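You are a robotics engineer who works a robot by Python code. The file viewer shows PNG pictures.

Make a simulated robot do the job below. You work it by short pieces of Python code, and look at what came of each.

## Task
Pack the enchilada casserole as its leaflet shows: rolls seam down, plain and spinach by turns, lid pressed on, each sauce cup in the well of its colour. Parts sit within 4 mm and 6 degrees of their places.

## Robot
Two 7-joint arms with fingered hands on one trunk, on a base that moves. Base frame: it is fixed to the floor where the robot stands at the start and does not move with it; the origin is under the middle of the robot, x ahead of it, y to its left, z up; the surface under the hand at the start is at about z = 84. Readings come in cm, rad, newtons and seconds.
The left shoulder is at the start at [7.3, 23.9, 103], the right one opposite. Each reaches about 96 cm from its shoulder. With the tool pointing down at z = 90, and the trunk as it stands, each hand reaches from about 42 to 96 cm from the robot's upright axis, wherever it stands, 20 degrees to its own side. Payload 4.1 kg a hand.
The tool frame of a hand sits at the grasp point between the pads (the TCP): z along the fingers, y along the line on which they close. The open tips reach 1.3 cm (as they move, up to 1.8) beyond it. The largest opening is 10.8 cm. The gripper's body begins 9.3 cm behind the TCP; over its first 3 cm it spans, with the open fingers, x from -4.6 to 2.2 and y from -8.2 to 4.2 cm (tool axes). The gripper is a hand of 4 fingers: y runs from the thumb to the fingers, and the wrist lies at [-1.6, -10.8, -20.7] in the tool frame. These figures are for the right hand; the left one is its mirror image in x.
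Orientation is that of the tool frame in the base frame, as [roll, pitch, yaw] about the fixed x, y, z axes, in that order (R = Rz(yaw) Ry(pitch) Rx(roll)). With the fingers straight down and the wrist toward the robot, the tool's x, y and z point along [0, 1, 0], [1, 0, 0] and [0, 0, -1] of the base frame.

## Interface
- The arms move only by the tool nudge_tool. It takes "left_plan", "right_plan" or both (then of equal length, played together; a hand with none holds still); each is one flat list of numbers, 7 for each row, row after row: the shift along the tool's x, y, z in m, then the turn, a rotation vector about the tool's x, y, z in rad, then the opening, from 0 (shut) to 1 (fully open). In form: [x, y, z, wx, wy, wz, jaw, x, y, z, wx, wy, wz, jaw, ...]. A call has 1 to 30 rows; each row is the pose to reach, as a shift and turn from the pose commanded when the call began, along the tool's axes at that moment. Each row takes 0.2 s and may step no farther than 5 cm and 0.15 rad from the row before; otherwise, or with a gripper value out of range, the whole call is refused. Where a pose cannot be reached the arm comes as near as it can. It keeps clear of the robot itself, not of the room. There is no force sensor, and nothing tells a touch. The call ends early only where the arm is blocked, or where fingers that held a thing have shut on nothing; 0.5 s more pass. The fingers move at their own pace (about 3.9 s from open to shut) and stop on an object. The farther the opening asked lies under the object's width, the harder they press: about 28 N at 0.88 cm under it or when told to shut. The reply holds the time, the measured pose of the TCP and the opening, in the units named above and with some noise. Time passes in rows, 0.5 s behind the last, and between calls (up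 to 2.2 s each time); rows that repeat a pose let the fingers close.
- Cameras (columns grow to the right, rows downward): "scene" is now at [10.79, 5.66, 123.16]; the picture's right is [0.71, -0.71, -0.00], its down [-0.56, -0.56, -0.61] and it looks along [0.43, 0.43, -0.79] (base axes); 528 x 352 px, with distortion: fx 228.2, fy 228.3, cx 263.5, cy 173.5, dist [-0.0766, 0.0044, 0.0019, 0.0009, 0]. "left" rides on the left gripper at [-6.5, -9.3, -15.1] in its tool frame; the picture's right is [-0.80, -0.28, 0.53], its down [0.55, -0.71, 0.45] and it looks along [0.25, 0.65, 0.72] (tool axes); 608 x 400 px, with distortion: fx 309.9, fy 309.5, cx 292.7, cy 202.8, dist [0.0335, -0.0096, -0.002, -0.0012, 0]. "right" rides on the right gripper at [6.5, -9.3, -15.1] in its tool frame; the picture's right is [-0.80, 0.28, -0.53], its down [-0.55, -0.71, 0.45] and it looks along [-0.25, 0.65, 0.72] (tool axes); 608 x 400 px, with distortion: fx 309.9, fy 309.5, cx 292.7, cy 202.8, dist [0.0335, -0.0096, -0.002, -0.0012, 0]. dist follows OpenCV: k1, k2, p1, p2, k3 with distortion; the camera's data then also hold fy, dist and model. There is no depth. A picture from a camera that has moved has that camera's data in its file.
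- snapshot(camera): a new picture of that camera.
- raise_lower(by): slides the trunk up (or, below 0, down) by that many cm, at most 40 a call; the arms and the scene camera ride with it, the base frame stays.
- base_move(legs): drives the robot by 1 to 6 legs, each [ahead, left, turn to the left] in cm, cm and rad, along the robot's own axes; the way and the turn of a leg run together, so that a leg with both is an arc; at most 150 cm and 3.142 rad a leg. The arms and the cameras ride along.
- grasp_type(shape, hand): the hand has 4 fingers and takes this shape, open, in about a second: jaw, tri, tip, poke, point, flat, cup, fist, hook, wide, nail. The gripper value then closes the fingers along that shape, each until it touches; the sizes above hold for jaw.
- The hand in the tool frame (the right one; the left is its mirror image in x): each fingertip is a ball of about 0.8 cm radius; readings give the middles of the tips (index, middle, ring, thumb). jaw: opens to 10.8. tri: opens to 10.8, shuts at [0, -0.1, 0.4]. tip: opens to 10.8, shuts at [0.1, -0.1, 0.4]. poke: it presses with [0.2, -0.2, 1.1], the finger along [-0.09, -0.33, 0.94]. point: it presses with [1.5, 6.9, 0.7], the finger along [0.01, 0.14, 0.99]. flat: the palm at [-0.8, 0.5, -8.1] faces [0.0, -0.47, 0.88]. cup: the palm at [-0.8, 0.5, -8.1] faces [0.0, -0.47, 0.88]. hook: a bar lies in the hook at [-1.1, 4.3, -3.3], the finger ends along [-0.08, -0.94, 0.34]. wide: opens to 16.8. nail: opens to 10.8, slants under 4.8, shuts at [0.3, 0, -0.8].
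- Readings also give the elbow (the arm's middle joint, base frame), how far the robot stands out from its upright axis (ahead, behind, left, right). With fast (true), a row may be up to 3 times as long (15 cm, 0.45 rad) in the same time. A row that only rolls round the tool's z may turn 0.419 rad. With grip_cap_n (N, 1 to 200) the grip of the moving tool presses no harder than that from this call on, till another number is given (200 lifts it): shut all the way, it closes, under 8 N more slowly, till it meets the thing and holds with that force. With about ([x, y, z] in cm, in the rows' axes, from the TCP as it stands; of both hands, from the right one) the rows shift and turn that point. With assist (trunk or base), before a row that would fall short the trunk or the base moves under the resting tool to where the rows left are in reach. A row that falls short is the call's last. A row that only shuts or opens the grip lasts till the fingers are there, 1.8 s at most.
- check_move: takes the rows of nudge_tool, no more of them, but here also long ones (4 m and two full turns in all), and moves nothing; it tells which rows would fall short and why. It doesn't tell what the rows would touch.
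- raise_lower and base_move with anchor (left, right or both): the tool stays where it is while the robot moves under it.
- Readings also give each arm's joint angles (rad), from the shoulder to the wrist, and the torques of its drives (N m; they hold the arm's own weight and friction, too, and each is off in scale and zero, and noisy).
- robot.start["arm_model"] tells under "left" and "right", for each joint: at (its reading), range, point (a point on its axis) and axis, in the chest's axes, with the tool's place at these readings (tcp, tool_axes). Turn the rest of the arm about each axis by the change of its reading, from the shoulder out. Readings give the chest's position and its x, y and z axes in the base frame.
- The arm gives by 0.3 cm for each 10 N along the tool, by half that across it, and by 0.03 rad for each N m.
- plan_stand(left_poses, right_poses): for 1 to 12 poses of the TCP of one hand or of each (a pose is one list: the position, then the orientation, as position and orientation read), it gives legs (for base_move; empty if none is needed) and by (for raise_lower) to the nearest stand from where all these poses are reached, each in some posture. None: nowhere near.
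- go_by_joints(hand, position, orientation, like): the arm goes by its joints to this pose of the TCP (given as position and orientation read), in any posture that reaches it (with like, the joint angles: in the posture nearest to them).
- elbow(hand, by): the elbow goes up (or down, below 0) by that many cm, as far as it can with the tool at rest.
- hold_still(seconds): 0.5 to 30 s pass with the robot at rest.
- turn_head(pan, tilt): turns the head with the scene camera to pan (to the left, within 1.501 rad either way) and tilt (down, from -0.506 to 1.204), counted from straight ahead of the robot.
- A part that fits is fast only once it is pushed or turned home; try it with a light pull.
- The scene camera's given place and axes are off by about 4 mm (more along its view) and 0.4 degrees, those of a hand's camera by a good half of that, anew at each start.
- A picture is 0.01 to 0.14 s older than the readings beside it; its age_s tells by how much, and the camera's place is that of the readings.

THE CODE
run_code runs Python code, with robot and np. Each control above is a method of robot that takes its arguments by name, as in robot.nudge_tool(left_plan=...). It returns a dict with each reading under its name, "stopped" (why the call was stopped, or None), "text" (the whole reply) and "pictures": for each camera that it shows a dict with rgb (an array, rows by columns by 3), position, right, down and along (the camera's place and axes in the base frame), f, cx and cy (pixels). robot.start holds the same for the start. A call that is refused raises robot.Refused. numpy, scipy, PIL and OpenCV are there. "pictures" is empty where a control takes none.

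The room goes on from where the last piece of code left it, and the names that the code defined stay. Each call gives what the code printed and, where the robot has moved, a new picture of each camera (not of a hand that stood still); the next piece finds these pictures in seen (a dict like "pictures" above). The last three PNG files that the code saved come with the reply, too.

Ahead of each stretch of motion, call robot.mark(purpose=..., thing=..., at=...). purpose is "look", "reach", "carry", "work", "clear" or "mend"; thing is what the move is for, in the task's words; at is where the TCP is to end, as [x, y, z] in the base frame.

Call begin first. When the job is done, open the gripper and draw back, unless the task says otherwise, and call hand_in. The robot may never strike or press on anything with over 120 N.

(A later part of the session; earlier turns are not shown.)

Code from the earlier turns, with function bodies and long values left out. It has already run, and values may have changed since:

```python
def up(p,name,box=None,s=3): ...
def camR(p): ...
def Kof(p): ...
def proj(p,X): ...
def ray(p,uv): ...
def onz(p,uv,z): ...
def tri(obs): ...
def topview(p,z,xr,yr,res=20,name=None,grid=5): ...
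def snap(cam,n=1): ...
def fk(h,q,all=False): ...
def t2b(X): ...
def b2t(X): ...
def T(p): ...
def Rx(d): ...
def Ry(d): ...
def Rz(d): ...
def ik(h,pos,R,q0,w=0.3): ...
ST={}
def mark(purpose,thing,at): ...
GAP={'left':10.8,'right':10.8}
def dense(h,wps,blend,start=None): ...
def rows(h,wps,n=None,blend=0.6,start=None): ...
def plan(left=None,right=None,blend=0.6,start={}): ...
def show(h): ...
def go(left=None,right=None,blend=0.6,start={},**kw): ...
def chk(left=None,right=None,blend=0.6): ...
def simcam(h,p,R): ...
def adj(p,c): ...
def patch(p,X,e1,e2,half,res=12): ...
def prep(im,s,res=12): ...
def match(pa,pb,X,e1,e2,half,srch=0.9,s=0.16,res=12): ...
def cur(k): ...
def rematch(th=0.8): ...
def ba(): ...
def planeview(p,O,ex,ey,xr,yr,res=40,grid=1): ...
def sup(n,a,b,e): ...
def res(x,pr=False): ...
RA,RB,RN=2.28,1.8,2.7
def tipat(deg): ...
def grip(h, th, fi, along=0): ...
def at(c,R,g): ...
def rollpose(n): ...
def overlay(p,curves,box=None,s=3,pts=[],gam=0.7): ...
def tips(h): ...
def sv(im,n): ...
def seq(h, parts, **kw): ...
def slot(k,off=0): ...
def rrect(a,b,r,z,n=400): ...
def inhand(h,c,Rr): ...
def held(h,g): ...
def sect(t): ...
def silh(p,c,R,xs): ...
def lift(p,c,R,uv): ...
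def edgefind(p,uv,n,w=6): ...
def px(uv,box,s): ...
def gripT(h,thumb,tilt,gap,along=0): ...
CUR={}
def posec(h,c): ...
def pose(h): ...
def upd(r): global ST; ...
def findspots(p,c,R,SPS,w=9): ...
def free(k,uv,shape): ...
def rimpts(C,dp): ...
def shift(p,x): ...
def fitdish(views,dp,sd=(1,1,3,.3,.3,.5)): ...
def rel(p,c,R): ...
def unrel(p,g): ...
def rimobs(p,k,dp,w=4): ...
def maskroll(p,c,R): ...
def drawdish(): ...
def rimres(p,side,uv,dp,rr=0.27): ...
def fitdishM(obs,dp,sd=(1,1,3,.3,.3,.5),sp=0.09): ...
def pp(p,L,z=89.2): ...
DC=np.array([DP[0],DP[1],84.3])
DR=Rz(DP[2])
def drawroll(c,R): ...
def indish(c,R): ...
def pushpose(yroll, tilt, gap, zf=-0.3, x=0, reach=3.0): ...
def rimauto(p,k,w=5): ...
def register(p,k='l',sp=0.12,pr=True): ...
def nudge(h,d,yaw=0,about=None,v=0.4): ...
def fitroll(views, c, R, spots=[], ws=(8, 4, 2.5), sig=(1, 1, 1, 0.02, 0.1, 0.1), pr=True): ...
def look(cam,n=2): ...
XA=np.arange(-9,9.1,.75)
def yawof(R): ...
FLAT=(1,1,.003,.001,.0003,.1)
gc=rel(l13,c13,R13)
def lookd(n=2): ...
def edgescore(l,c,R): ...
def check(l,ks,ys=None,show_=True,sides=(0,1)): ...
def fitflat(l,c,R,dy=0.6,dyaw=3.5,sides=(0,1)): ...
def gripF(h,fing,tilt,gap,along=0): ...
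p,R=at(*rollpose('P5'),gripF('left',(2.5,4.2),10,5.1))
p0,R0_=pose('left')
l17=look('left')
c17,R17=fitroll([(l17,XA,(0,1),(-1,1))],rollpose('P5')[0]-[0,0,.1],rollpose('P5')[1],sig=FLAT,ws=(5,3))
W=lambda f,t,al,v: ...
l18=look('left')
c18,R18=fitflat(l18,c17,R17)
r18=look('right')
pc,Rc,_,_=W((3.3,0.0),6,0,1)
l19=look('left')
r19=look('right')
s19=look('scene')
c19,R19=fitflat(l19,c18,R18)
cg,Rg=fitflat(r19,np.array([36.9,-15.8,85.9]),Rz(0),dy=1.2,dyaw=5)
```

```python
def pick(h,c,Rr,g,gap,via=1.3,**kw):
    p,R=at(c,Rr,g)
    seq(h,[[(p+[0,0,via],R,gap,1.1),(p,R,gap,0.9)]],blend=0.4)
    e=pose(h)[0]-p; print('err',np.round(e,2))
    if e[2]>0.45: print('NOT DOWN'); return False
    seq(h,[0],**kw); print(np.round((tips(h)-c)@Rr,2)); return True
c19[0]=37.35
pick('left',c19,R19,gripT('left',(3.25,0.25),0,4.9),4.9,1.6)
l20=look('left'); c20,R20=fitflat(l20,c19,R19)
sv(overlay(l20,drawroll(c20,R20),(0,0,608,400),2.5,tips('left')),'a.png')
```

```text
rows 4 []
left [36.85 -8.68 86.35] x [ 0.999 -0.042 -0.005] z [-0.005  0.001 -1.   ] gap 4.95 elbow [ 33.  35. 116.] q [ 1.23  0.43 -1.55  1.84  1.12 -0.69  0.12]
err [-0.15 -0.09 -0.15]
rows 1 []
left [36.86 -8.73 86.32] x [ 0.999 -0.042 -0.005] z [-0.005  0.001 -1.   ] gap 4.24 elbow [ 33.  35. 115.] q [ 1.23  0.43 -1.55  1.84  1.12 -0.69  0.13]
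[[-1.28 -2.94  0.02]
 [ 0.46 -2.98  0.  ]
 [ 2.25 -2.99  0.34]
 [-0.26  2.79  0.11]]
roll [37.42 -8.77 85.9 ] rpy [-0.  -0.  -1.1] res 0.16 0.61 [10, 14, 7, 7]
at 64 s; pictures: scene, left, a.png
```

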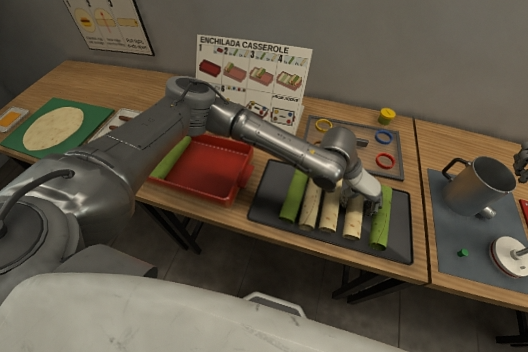

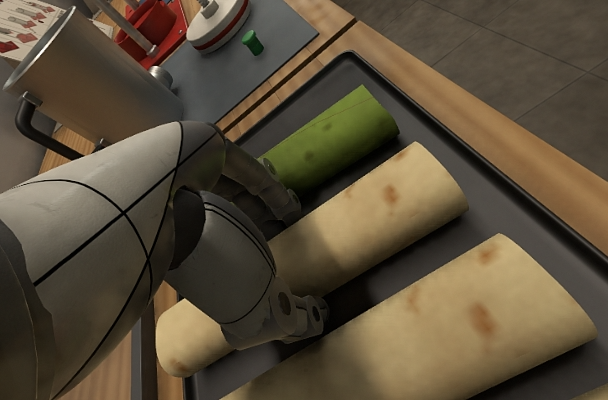

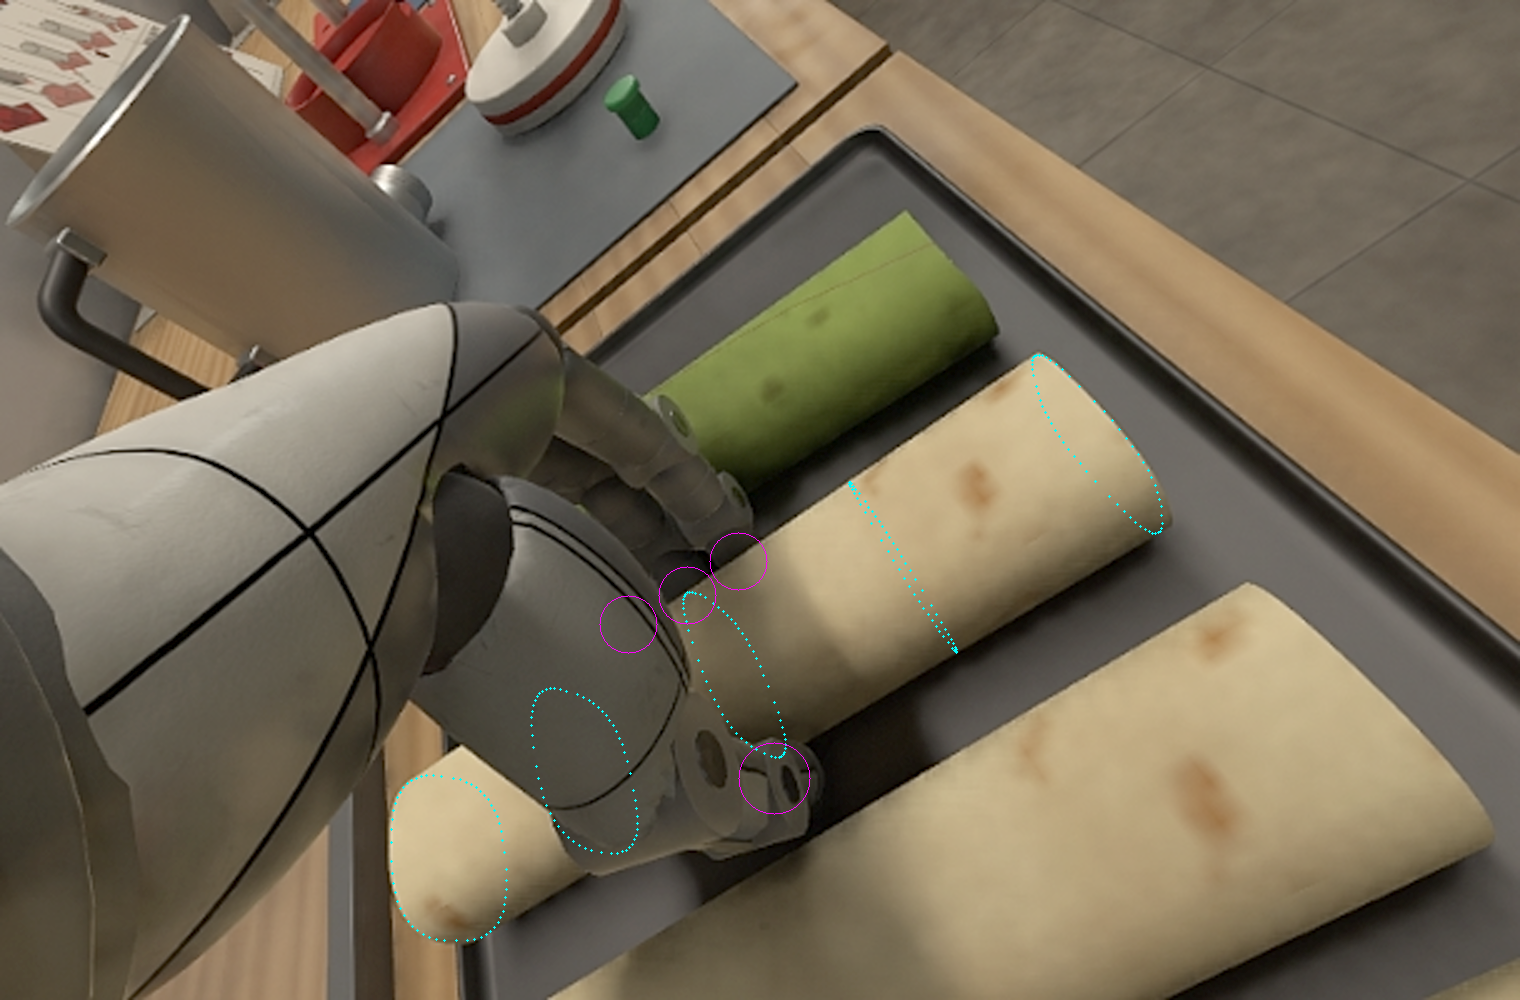

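```python
def carry(l,c,Rr,k,off,name):
    global gc
    gh=inhand('left',c,Rr); gc=rel(l,c,Rr); p0,R0_=pose('left'); p,R=at(slot(k,off),DR,gh)
    mark('carry',name,p)
    r=seq('left',[[(p0+[0,0,3],R0_,0,1.5),(p0+[0,2,7.5],R0_,0,3),(p+[0,-5,8],R),(p+[0,0,6],R,0,3)]],blend=0.7); print(ST['left_fingertips'])
    l=lookd(); c,Rr=unrel(l,gc); indish(c,Rr)
    c,Rr=fitroll([(l,XA,(0,1),(-1,1))],c,Rr,sig=FLAT,ws=(4,2.5)); indish(c,Rr)
    sv(overlay(l,drawroll(c,Rr)+drawdish(),(0,0,608,400),2.5),'a.png'); gc=rel(l,c,Rr)
carry(l20,c20,R20,3,-2.3,'second plain roll')
```

```text
rows 19 []
left [37.57 46.2  92.33] x [ 0.999 -0.042 -0.005] z [-0.005  0.001 -1.   ] gap 4.16 elbow [ 10.  65. 130.] q [ 1.02  1.52 -1.34  1.86  2.27 -0.95 -1.4 ]
[[-0.84, 2.76, 0.41], [0.96, 2.83, 0.41], [2.75, 2.83, 0.06], [0.19, -2.99, 0.36]]
reg [ 0.14 -0.03  0.22] [-0.0006 -0.0008 -0.0001] {'far': (1, -0.64), 'near': (51, 0.01), 'right': (12, 0.02)}
in dish [0.21 2.51 7.68] rpy [-0.1 -0.1 -0. ]
roll [38.27 46.11 92.08] rpy [-0.1 -0.1 -1.7] res 0.13 0.94 [10, 14, 7, 7]
in dish [0.21 2.54 7.68] rpy [-0.1 -0.1 -0.5]
at 69 s; pictures: scene, left, a.png
```

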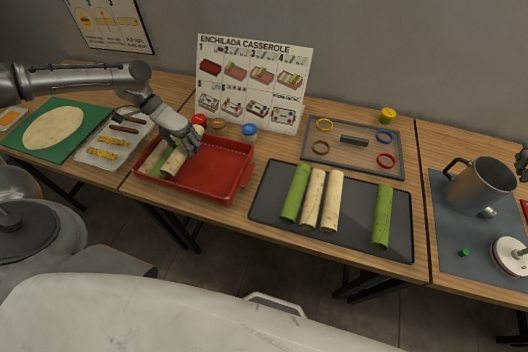

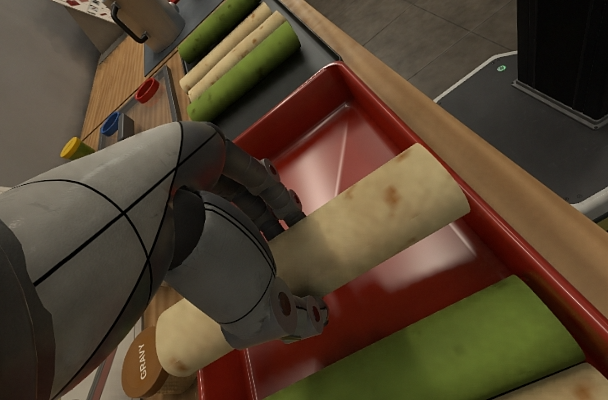

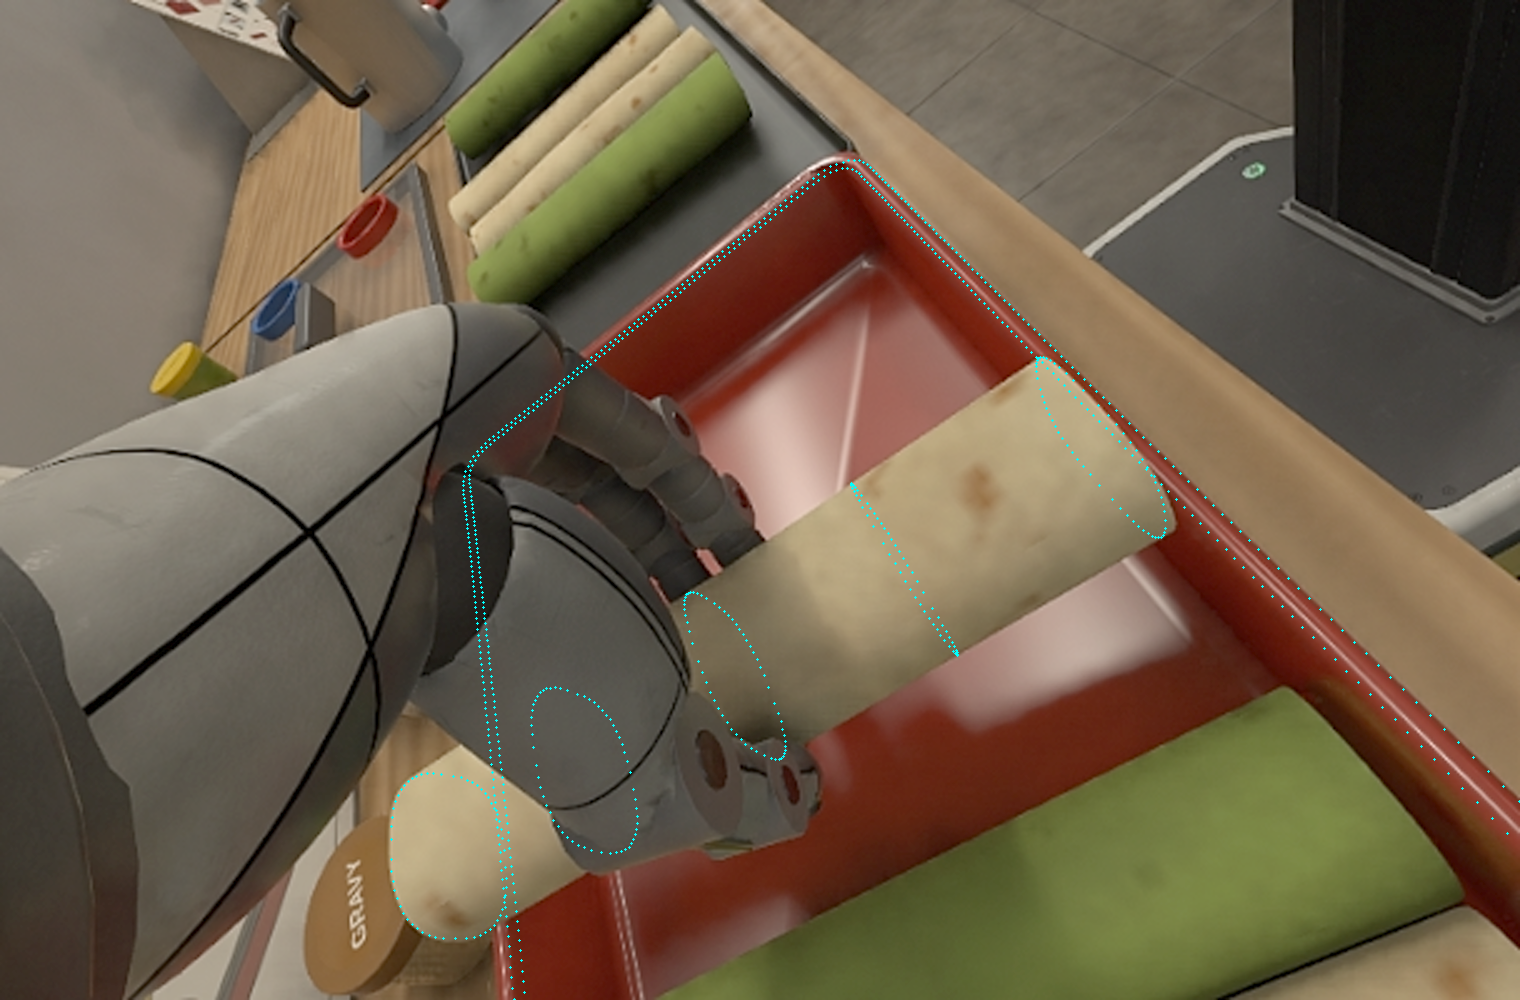

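```python
def pushpose(yroll,tilt,gap,zf=-0.1,x=0,reach=2.97,yaw=1.8):
    a=np.radians(tilt); y=np.array([0,-np.cos(a),-np.sin(a)]); xx=np.array([1.,0,0]); z=np.cross(xx,y)
    f=np.array([x,yroll-reach,RB+zf]); p=f+Rz(yaw)@(-y*(gap/2+0.8)-0.42*z-np.array([0.25,0,0]))
    return DC+DR@p,DR@Rz(yaw)@np.c_[xx,y,z]
def setslide(k,off,name,tilt=28,zf=-0.1,reach=2.97):
    l=lookd(); c,Rr=unrel(l,gc); gh=inhand('left',c,Rr); p,R=at(slot(k,off)+[0,0,-0.07],DR,gh)
    xo=(DR.T@(p-DC))[0]+0.25; y=(4-k)*4.7
    pa,Ra=pushpose(y+off-0.3,tilt,4.9,zf,xo,reach); pb,Rb=pushpose(y-0.03,tilt,4.9,zf,xo,reach)
    mark('carry',name,pb)
    seq('left',[[(p+[0,0,4.8],R,0,1.2),(p,R,0,1.2)],4.9,[(pa,Ra,4.9,1),(pb,Rb,4.9,0.55)]],blend=0.5)
setslide(3,-2.3,'second plain roll')
l21=lookd(); o=check(l21,[1,2,3]); s21=look('scene'); r21=look('right'); print(np.round((tips('left')-DC)@DR,2))
cg2,Rg2=fitflat(s21,np.array([37.2,9.3,85.9]),Rz(-1.5),dy=.4,dyaw=2)
sv(overlay(s21,drawroll(cg2,Rg2)+sum([drawroll(*rollpose(n)) for n in ['P3','P4']],[]),(260,150,420,265),8),'b.png')
```

```text
reg [ 0.14 -0.03  0.22] [-0.0005 -0.0009 -0.0001] {'far': (1, -0.69), 'near': (51, -0.01), 'right': (12, -0.01)}
rows 17 []
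left [37.47 47.74 87.7 ] x [1.    0.007 0.003] z [-0.     0.462 -0.887] gap 4.89 elbow [ 14.  64. 129.] q [ 1.15  1.44 -1.62  2.06  1.51 -0.9  -0.72]
reg [ 0.01 -0.11 -0.09] [-0.0003  0.0003 -0.0007] {'far': (7, 0.21), 'near': (38, 0.1), 'right': (10, -0.41)}
roll [38.52 57.82 86.1 ] rpy [ 0.  -0.  -2.5] res 0.01 0.77 [16, 0, 7, 0]
1 in dish [ 0.21 14.25  1.7 ] rpy [ 0.  -0.  -1.3]
roll [38.24 52.92 86.1 ] rpy [-0.   0.  -2.5] res 0.02 0.29 [13, 15, 7, 2]
2 in dish [0.03 9.34 1.7 ] rpy [-0.   0.  -1.3]
roll [38.22 48.05 86.1 ] rpy [-0.   0.  -1.8] res 0.14 0.45 [9, 13, 7, 7]
3 in dish [0.11 4.47 1.7 ] rpy [-0.   0.  -0.6]
[[-1.42  1.31  1.45]
 [ 0.55  1.31  1.38]
 [ 2.21  1.18  1.8 ]
 [-0.29  7.06  4.58]]
roll [37.31  8.91 85.9 ] rpy [ 0.  -0.  -4.7] res 0.27 0.89 [25, 25, 7, 7]
at 74 s; pictures: scene, left, a.png, b.png
```

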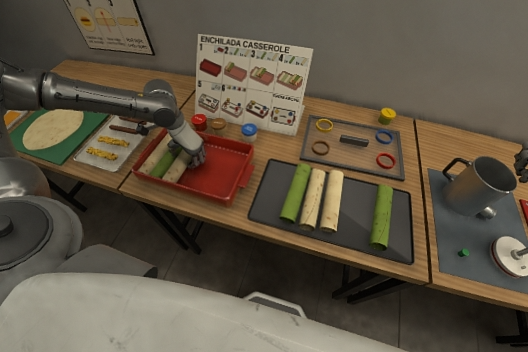

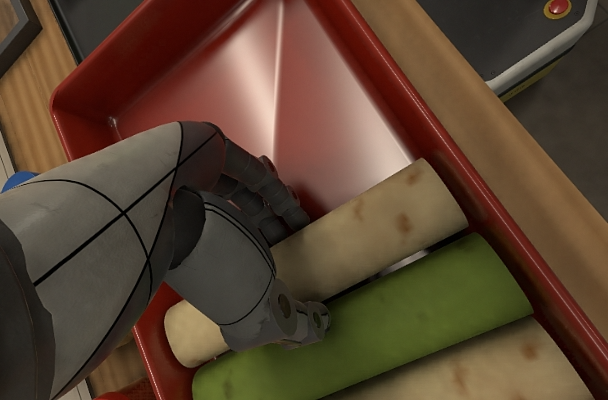

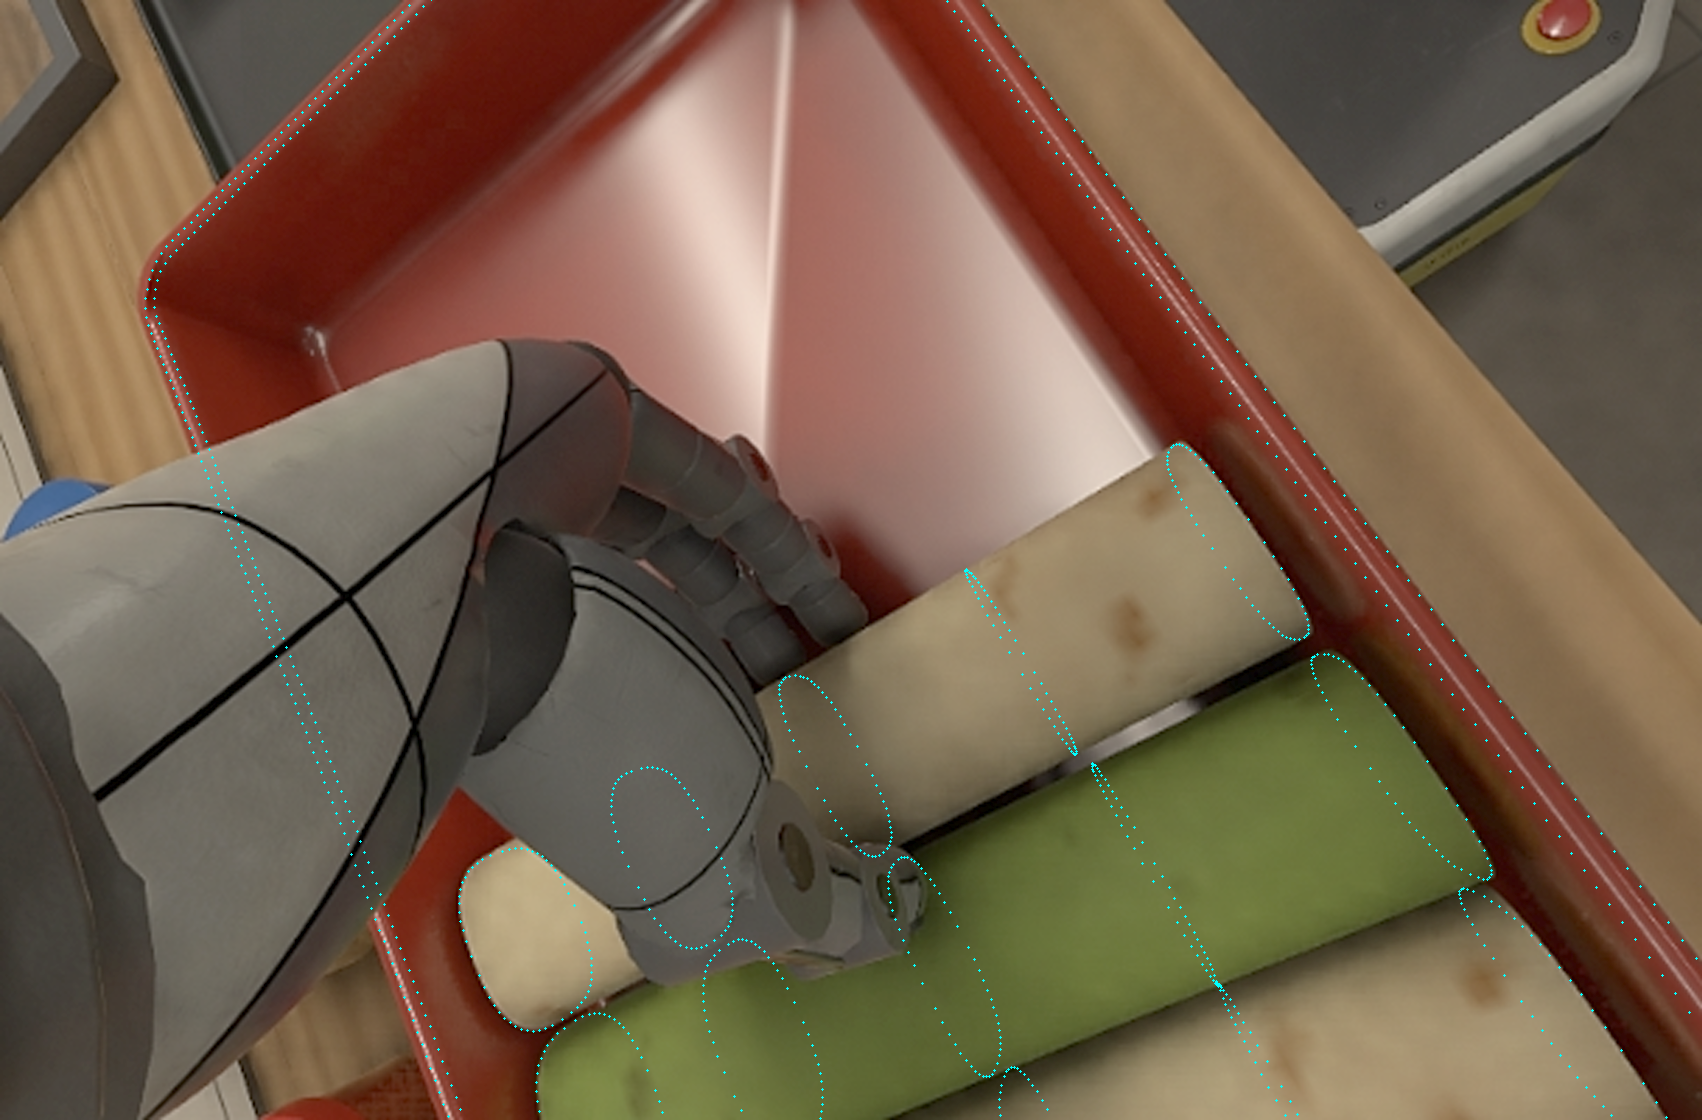

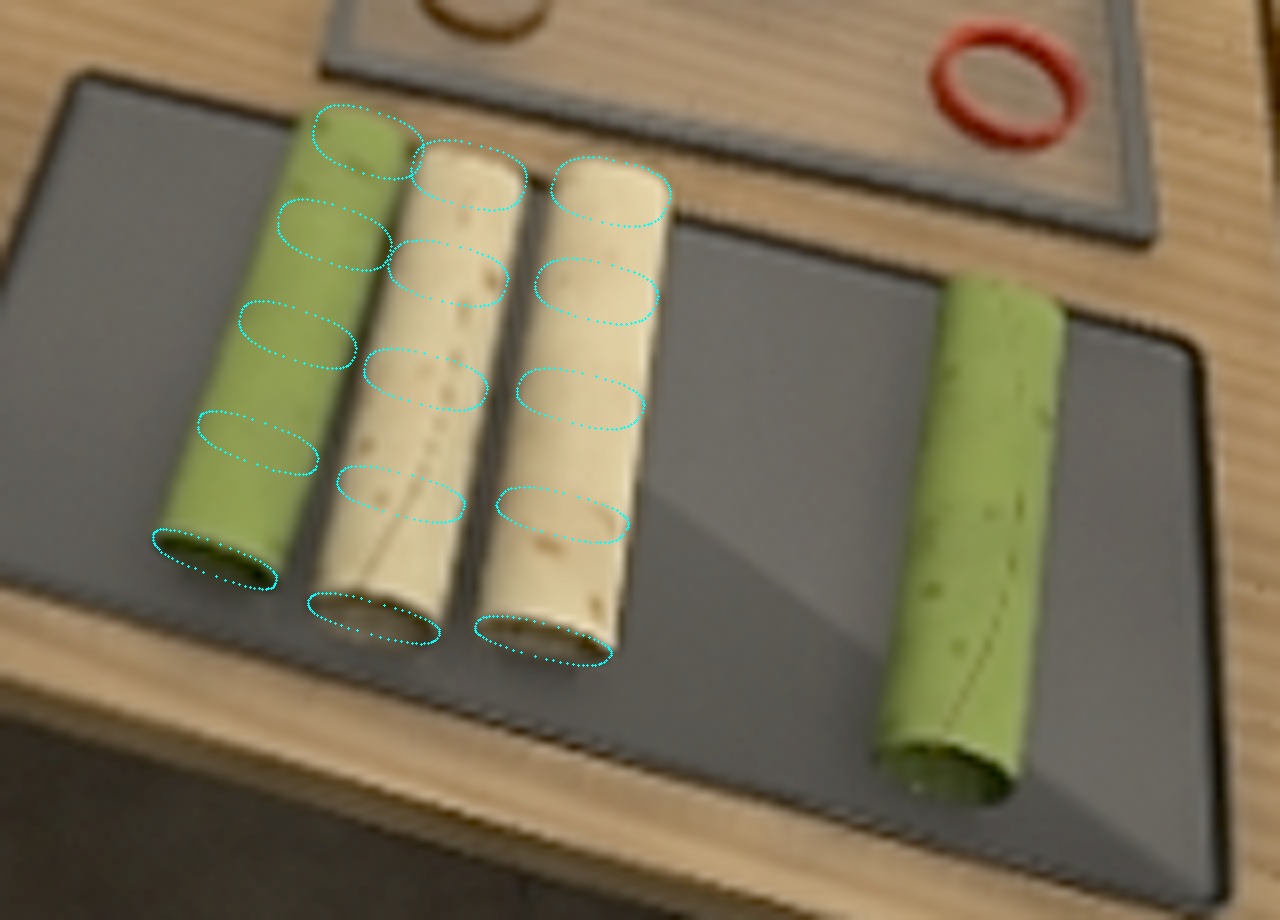

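```python
seq('left',[[nudge('left',(0,0.19,0),0)]],blend=0.3)
l22=lookd(); o=check(l22,[2,3],show_=False)
cg2,Rg2=np.array([37.25,9.2,85.9]),Rz(-2.3)
p,R=at(cg2,Rg2,gripF('left',(2.65,4.0),0,5.0)); p0,R0_=pose('left')
mark('reach','second spinach roll',p+[0,2,-4])
seq('left',[[(p0+[0,-0.8,1.2],R0_,4.9,1.2),(p0+[0,-2,6],R0_,5.0,3),(p+[0,7,4],R),(p,R,5.0,2.5)]]); print(p)
l23=look('left'); c23,R23=fitflat(l23,cg2,Rg2)
sv(overlay(l23,drawroll(c23,R23),(0,0,608,400),2.5,tips('left')),'a.png')
```

```text
rows 2 []
left [37.3  47.96 87.78] x [1.    0.009 0.003] z [-0.001  0.462 -0.887] gap 4.97 elbow [ 14.  64. 129.] q [ 1.15  1.44 -1.62  2.06  1.52 -0.9  -0.73]
reg [ 0.07 -0.11 -0.12] [-0.0004  0.0002 -0.0005] {'far': (8, 0.23), 'near': (39, 0.14), 'right': (10, -0.42)}
roll [38.24 52.93 86.1 ] rpy [-0.   0.  -2.4] res 0.16 0.46 [12, 16, 7, 2]
2 in dish [0.03 9.35 1.7 ] rpy [-0.   0.  -1.2]
roll [38.21 48.29 86.1 ] rpy [-0.   0.  -2.5] res 0.08 0.44 [9, 13, 7, 7]
3 in dish [0.1  4.72 1.7 ] rpy [-0.   0.  -1.3]
rows 15 []
left [36.44  9.95 89.97] x [ 0.999 -0.042  0.001] z [ 0.001 -0.002 -1.   ] gap 5.0 elbow [ 27.  52. 121.] q [ 1.17  0.92 -1.5   2.17  1.3  -0.67 -0.13]
[36.92636763  9.86352248 90.25      ]
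roll [37.05  9.07 85.9 ] rpy [ 0.  -0.  -2.8] res 0.42 0.62 [15, 12, 7, 7]
at 78 s; pictures: scene, left, a.png
```

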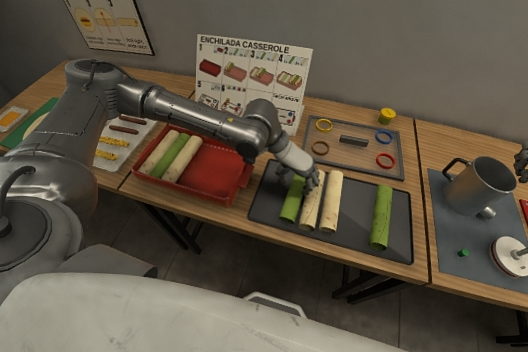

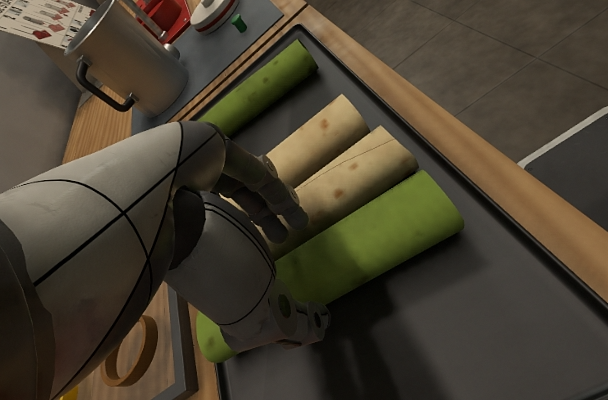

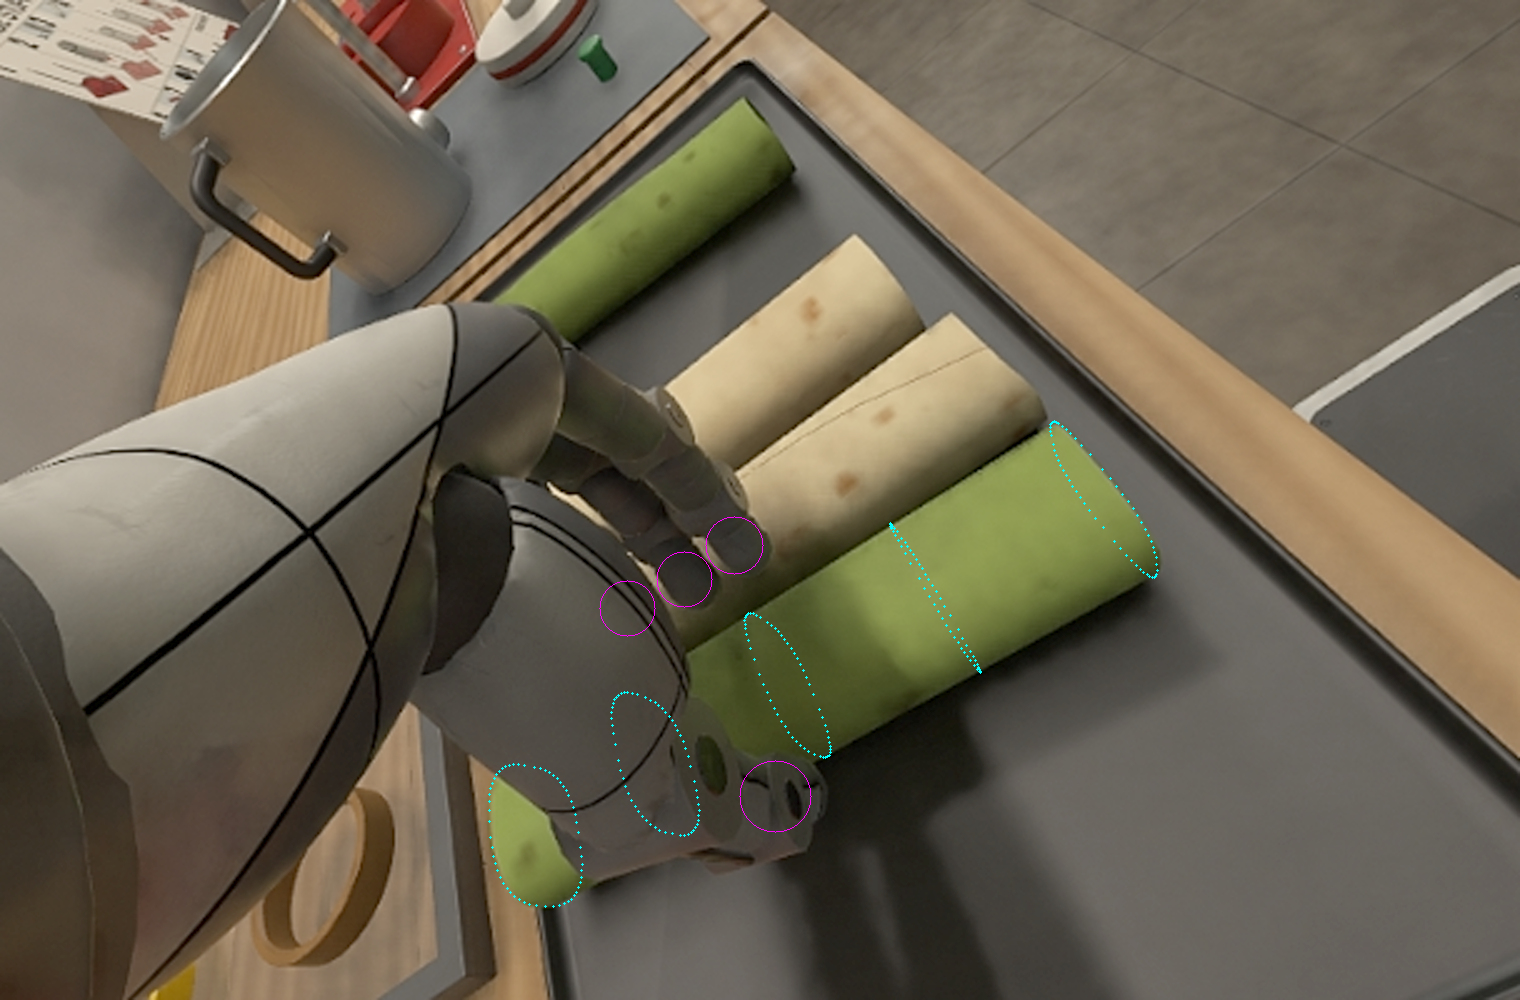

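```python
W=lambda f,t,v:(*at(c23,Rz(0),gripF('left',f,t,5.0,0)),5.0,v)
seq('left',[[W((2.6,1.8),0,1.0),W((-0.7,1.5),3,0.7)]],blend=0.35)
l24=look('left'); print(np.round((tips('left')-c23),2)); c24,R24=fitflat(l24,c23+[0,3.0,0],Rz(-2),dy=1.2,dyaw=5)
sv(overlay(l24,drawroll(c24,R24),(0,0,608,400),2.5,tips('left')),'a.png')
```

```text
rows 8 []
left [36.97 12.93 88.02] x [ 1.    -0.003  0.01 ] z [ 0.01   0.048 -0.999] gap 5.01 elbow [ 26.  53. 120.] q [ 1.14  0.95 -1.52  2.16  1.24 -0.69 -0.11]
[[-1.    0.75  1.65]
 [ 0.87  0.82  1.59]
 [ 2.53  0.73  2.  ]
 [ 0.23  7.31  2.01]]
roll [37.22 12.42 85.9 ] rpy [ 0.   0.  -1.9] res 0.31 0.61 [10, 13, 7, 7]
at 80 s; pictures: scene, left, a.png
```

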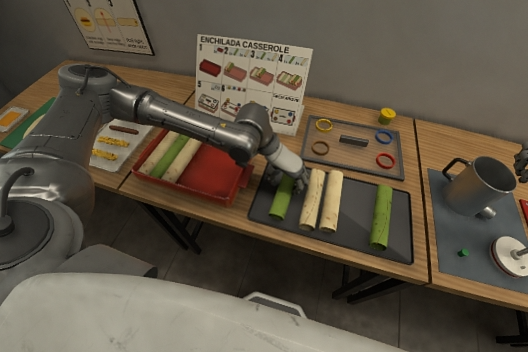

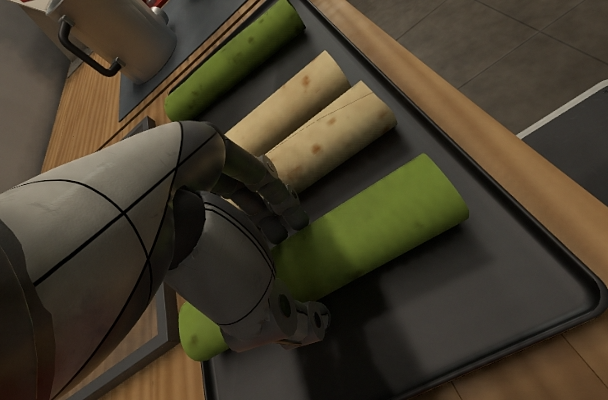

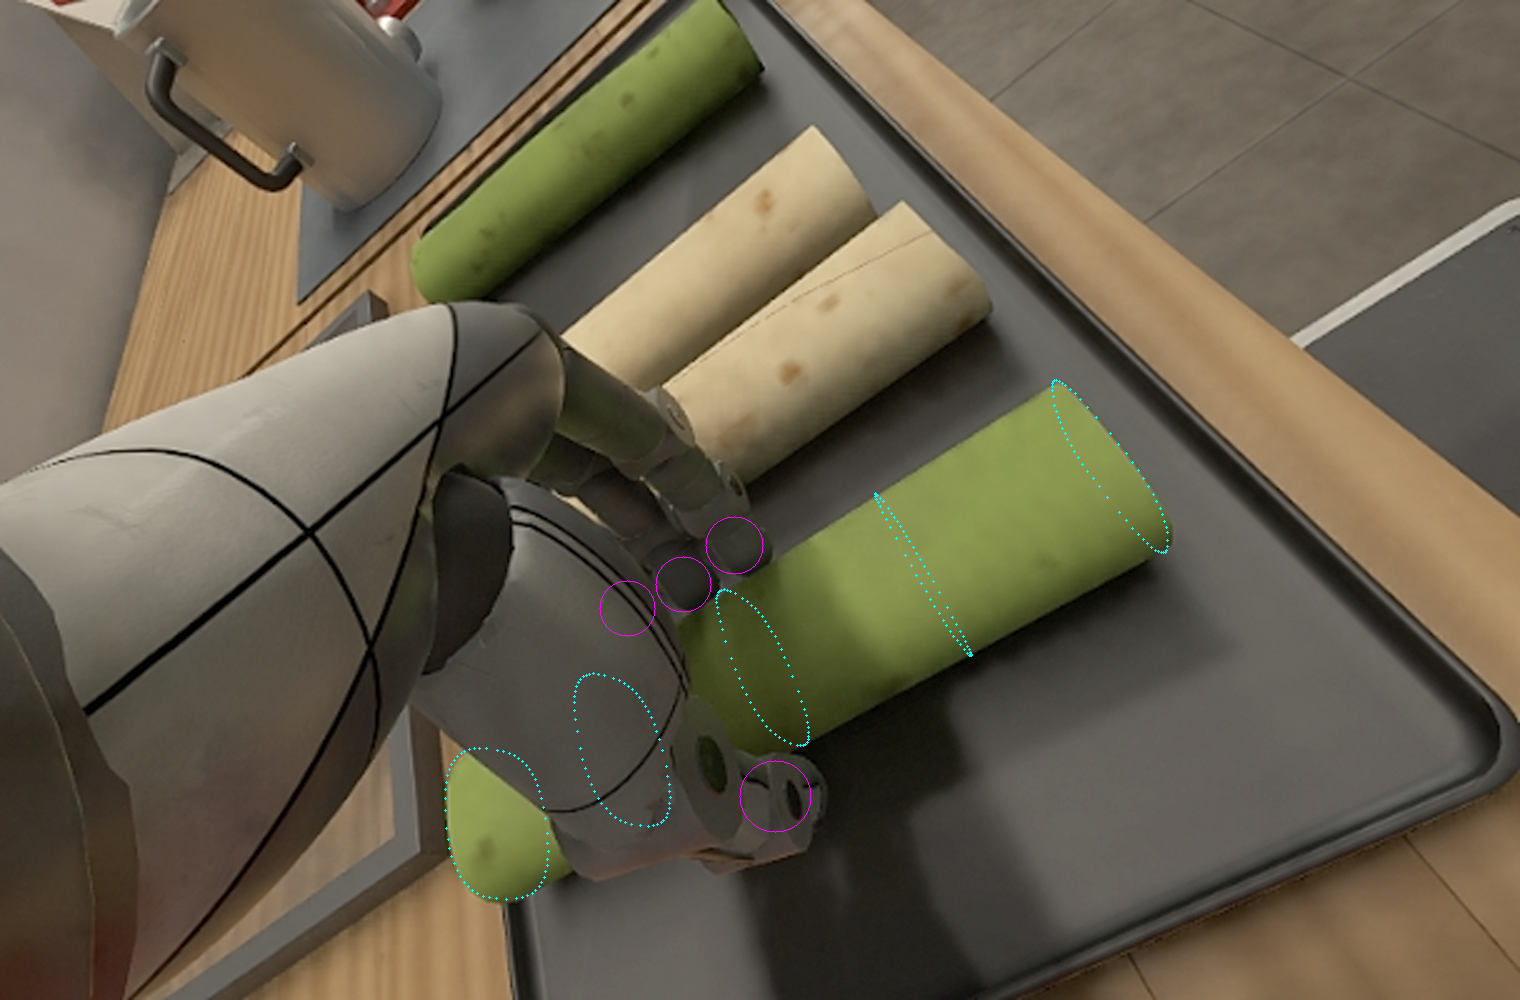

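```python
if pick('left',c24,Rz(yawof(R24)-1),gripF('left',(3.3,0.0),5,5.0),5.0,1.3):
    l25=look('left'); c25,R25=fitflat(l25,c24,R24)
    t=(tips('left')-c25)@R25
    if t[3,2]<1.0 and t[1,2]<0.5 and ST['left_finger_gap']>3.9: carry(l25,c25,R25,4,-2.0,'second spinach roll')
```

```text
rows 3 []
left [36.73 12.12 86.57] x [ 0.999 -0.045 -0.007] z [-0.003  0.09  -0.996] gap 5.05 elbow [ 27.  52. 120.] q [ 1.15  0.9  -1.55  2.12  1.26 -0.72 -0.15]
err [-0.15 -0.27  0.04]
rows 1 []
left [36.73 12.14 86.57] x [ 0.999 -0.045 -0.007] z [-0.003  0.09  -0.996] gap 4.06 elbow [ 27.  52. 120.] q [ 1.15  0.9  -1.55  2.12  1.26 -0.72 -0.15]
[[-1.27 -2.9   0.07]
 [ 0.56 -2.88  0.04]
 [ 2.19 -2.83  0.4 ]
 [-0.2   2.87  0.65]]
roll [37.24 12.36 85.9 ] rpy [ 0.  -0.  -1.2] res 0.31 0.75 [10, 14, 7, 7]
rows 13 []
left [37.67 41.3  92.65] x [ 0.999 -0.052 -0.006] z [-0.001  0.088 -0.996] gap 3.99 elbow [ 12.  65. 130.] q [ 1.11  1.48 -1.41  2.01  2.07 -0.88 -1.14]
[[-0.81, 2.64, 0.37], [0.99, 2.62, 0.51], [2.65, 2.56, 0.02], [0.29, -3.15, 0.3]]
reg [ 0.15 -0.29  0.03] [-0.0019  0.0001  0.0002] {'far': (4, 0.74), 'near': (42, 0.23), 'right': (6, -0.51)}
in dish [ 0.26 -2.37  7.62] rpy [ 0.   0.  -0.5]
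roll [38.21 41.23 92.02] rpy [ 0.   0.  -1.6] res 0.41 1.07 [10, 14, 7, 7]
in dish [ 0.24 -2.34  7.62] rpy [ 0.   0.  -0.4]
at 86 s; pictures: scene, left, a.png
```

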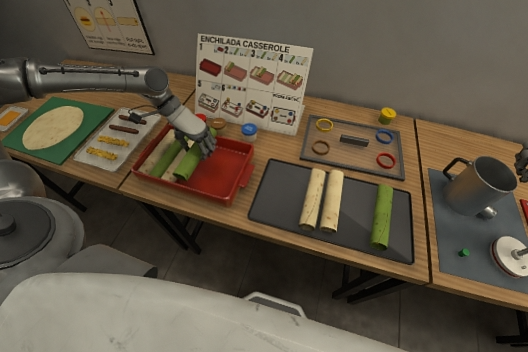

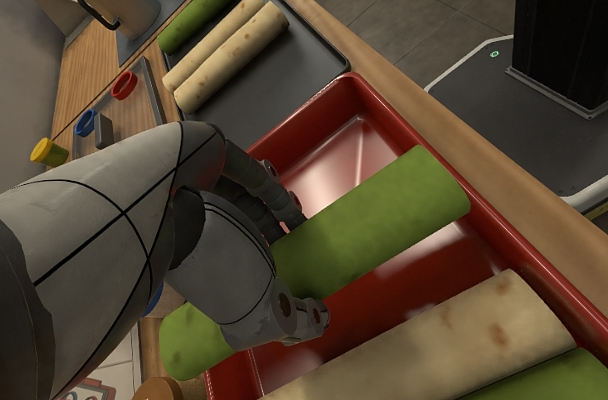

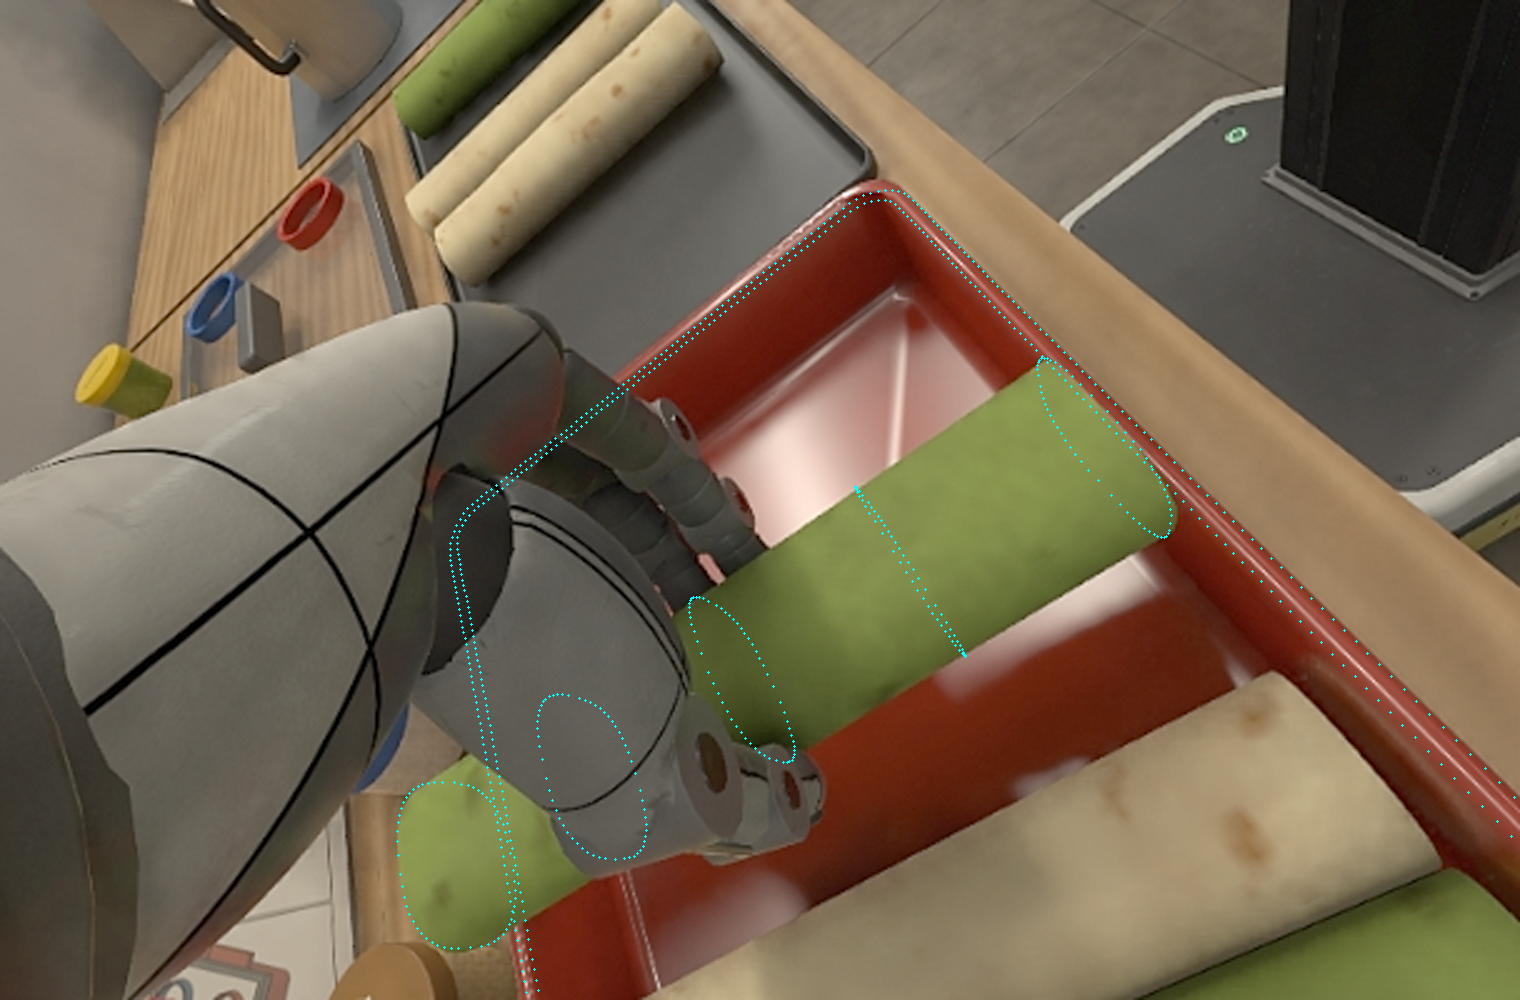

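```python
PLACED={1:(0.2,14.1,-1.0),2:(0.03,9.4,-1.25),3:(0.1,4.76,-1.3)}
def placedpose(k): x,y,a=PLACED[k]; return DC+DR@np.array([x,y,1.7]),DR@Rz(a)
_rimauto=rimauto
def rimauto(p,k,w=5):
    out=[]
    for s_,uv in _rimauto(p,k,w):
        i,j=int(uv[1]),int(uv[0]); W_=p['rgb'][max(i-3,0):i+4,max(j-3,0):j+4].astype(int)
        if s_!='right' or np.percentile(W_[...,1]-W_[...,2],80)>17: out.append((s_,uv))
    return out
REF=None
def lookd(n=2):
    a=look('left',n); b=register(a)
    if REF:
        c0,R0_=placedpose(REF); c,_=fitflat(b,c0,R0_,dy=.5,dyaw=0); d=(c0-c)@DR; print('ref',np.round(d,2))
        b=shift(b,np.r_[DR@np.array([0,d[1],0]),0,0,0])
    p,R=CUR['left']; M=camR(b).T@camR(a)
    CUR['left']=(b['position']+M@(p-a['position']),M@R); return b
REF=3
l=lookd(); x=indish(*unrel(l,gc))
if abs(x[1]+2.1)<0.3:
    setslide(4,-2.0,'second spinach roll',reach=2.87)
    REF=None
    l26=lookd(); o=check(l26,[3,4]); print(np.round((tips('left')-DC)@DR,2))
```

```text
reg [ 0.14 -0.   -0.06] [ 0.     -0.0004 -0.    ] {'far': (3, 0.15), 'near': (43, 0.05)}
roll [38.19 48.28 86.1 ] rpy [ 0.   0.  -2.4] res 0.01 0.19 [24, 7, 7, 0]
ref [ 0.02  0.05 -0.  ]
in dish [ 0.23 -1.97  7.51] rpy [ 0.1 -0.  -0.4]
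reg [ 0.14 -0.   -0.06] [ 0.     -0.0004 -0.    ] {'far': (3, 0.13), 'near': (43, 0.05)}
roll [38.19 48.28 86.1 ] rpy [ 0.   0.  -2.4] res 0.02 0.19 [24, 7, 7, 0]
ref [ 0.02  0.05 -0.  ]
rows 16 []
left [37.35 43.12 88.13] x [1.    0.013 0.004] z [-0.002  0.466 -0.885] gap 5.0 elbow [ 16.  63. 129.] q [ 1.16  1.38 -1.61  2.13  1.43 -0.93 -0.57]
reg [ 0.04 -0.11 -0.18] [-0.0005  0.0003 -0.0002] {'far': (1, 1.03), 'near': (40, 0.13), 'right': (5, -0.05)}
roll [38.22 48.42 86.1 ] rpy [ 0.  -0.  -2.6] res 0.13 0.5 [12, 16, 7, 2]
3 in dish [0.11 4.84 1.7 ] rpy [ 0.  -0.  -1.4]
roll [37.76 43.64 86.1 ] rpy [-0.  -0.  -1.4] res 0.1 0.57 [10, 13, 7, 7]
4 in dish [-0.25  0.06  1.7 ] rpy [-0.  -0.  -0.2]
[[-1.29 -3.11  1.93]
 [ 0.64 -3.08  1.9 ]
 [ 2.37 -3.11  2.15]
 [-0.31  2.6   5.17]]
at 91 s; pictures: scene, left, a.png
```

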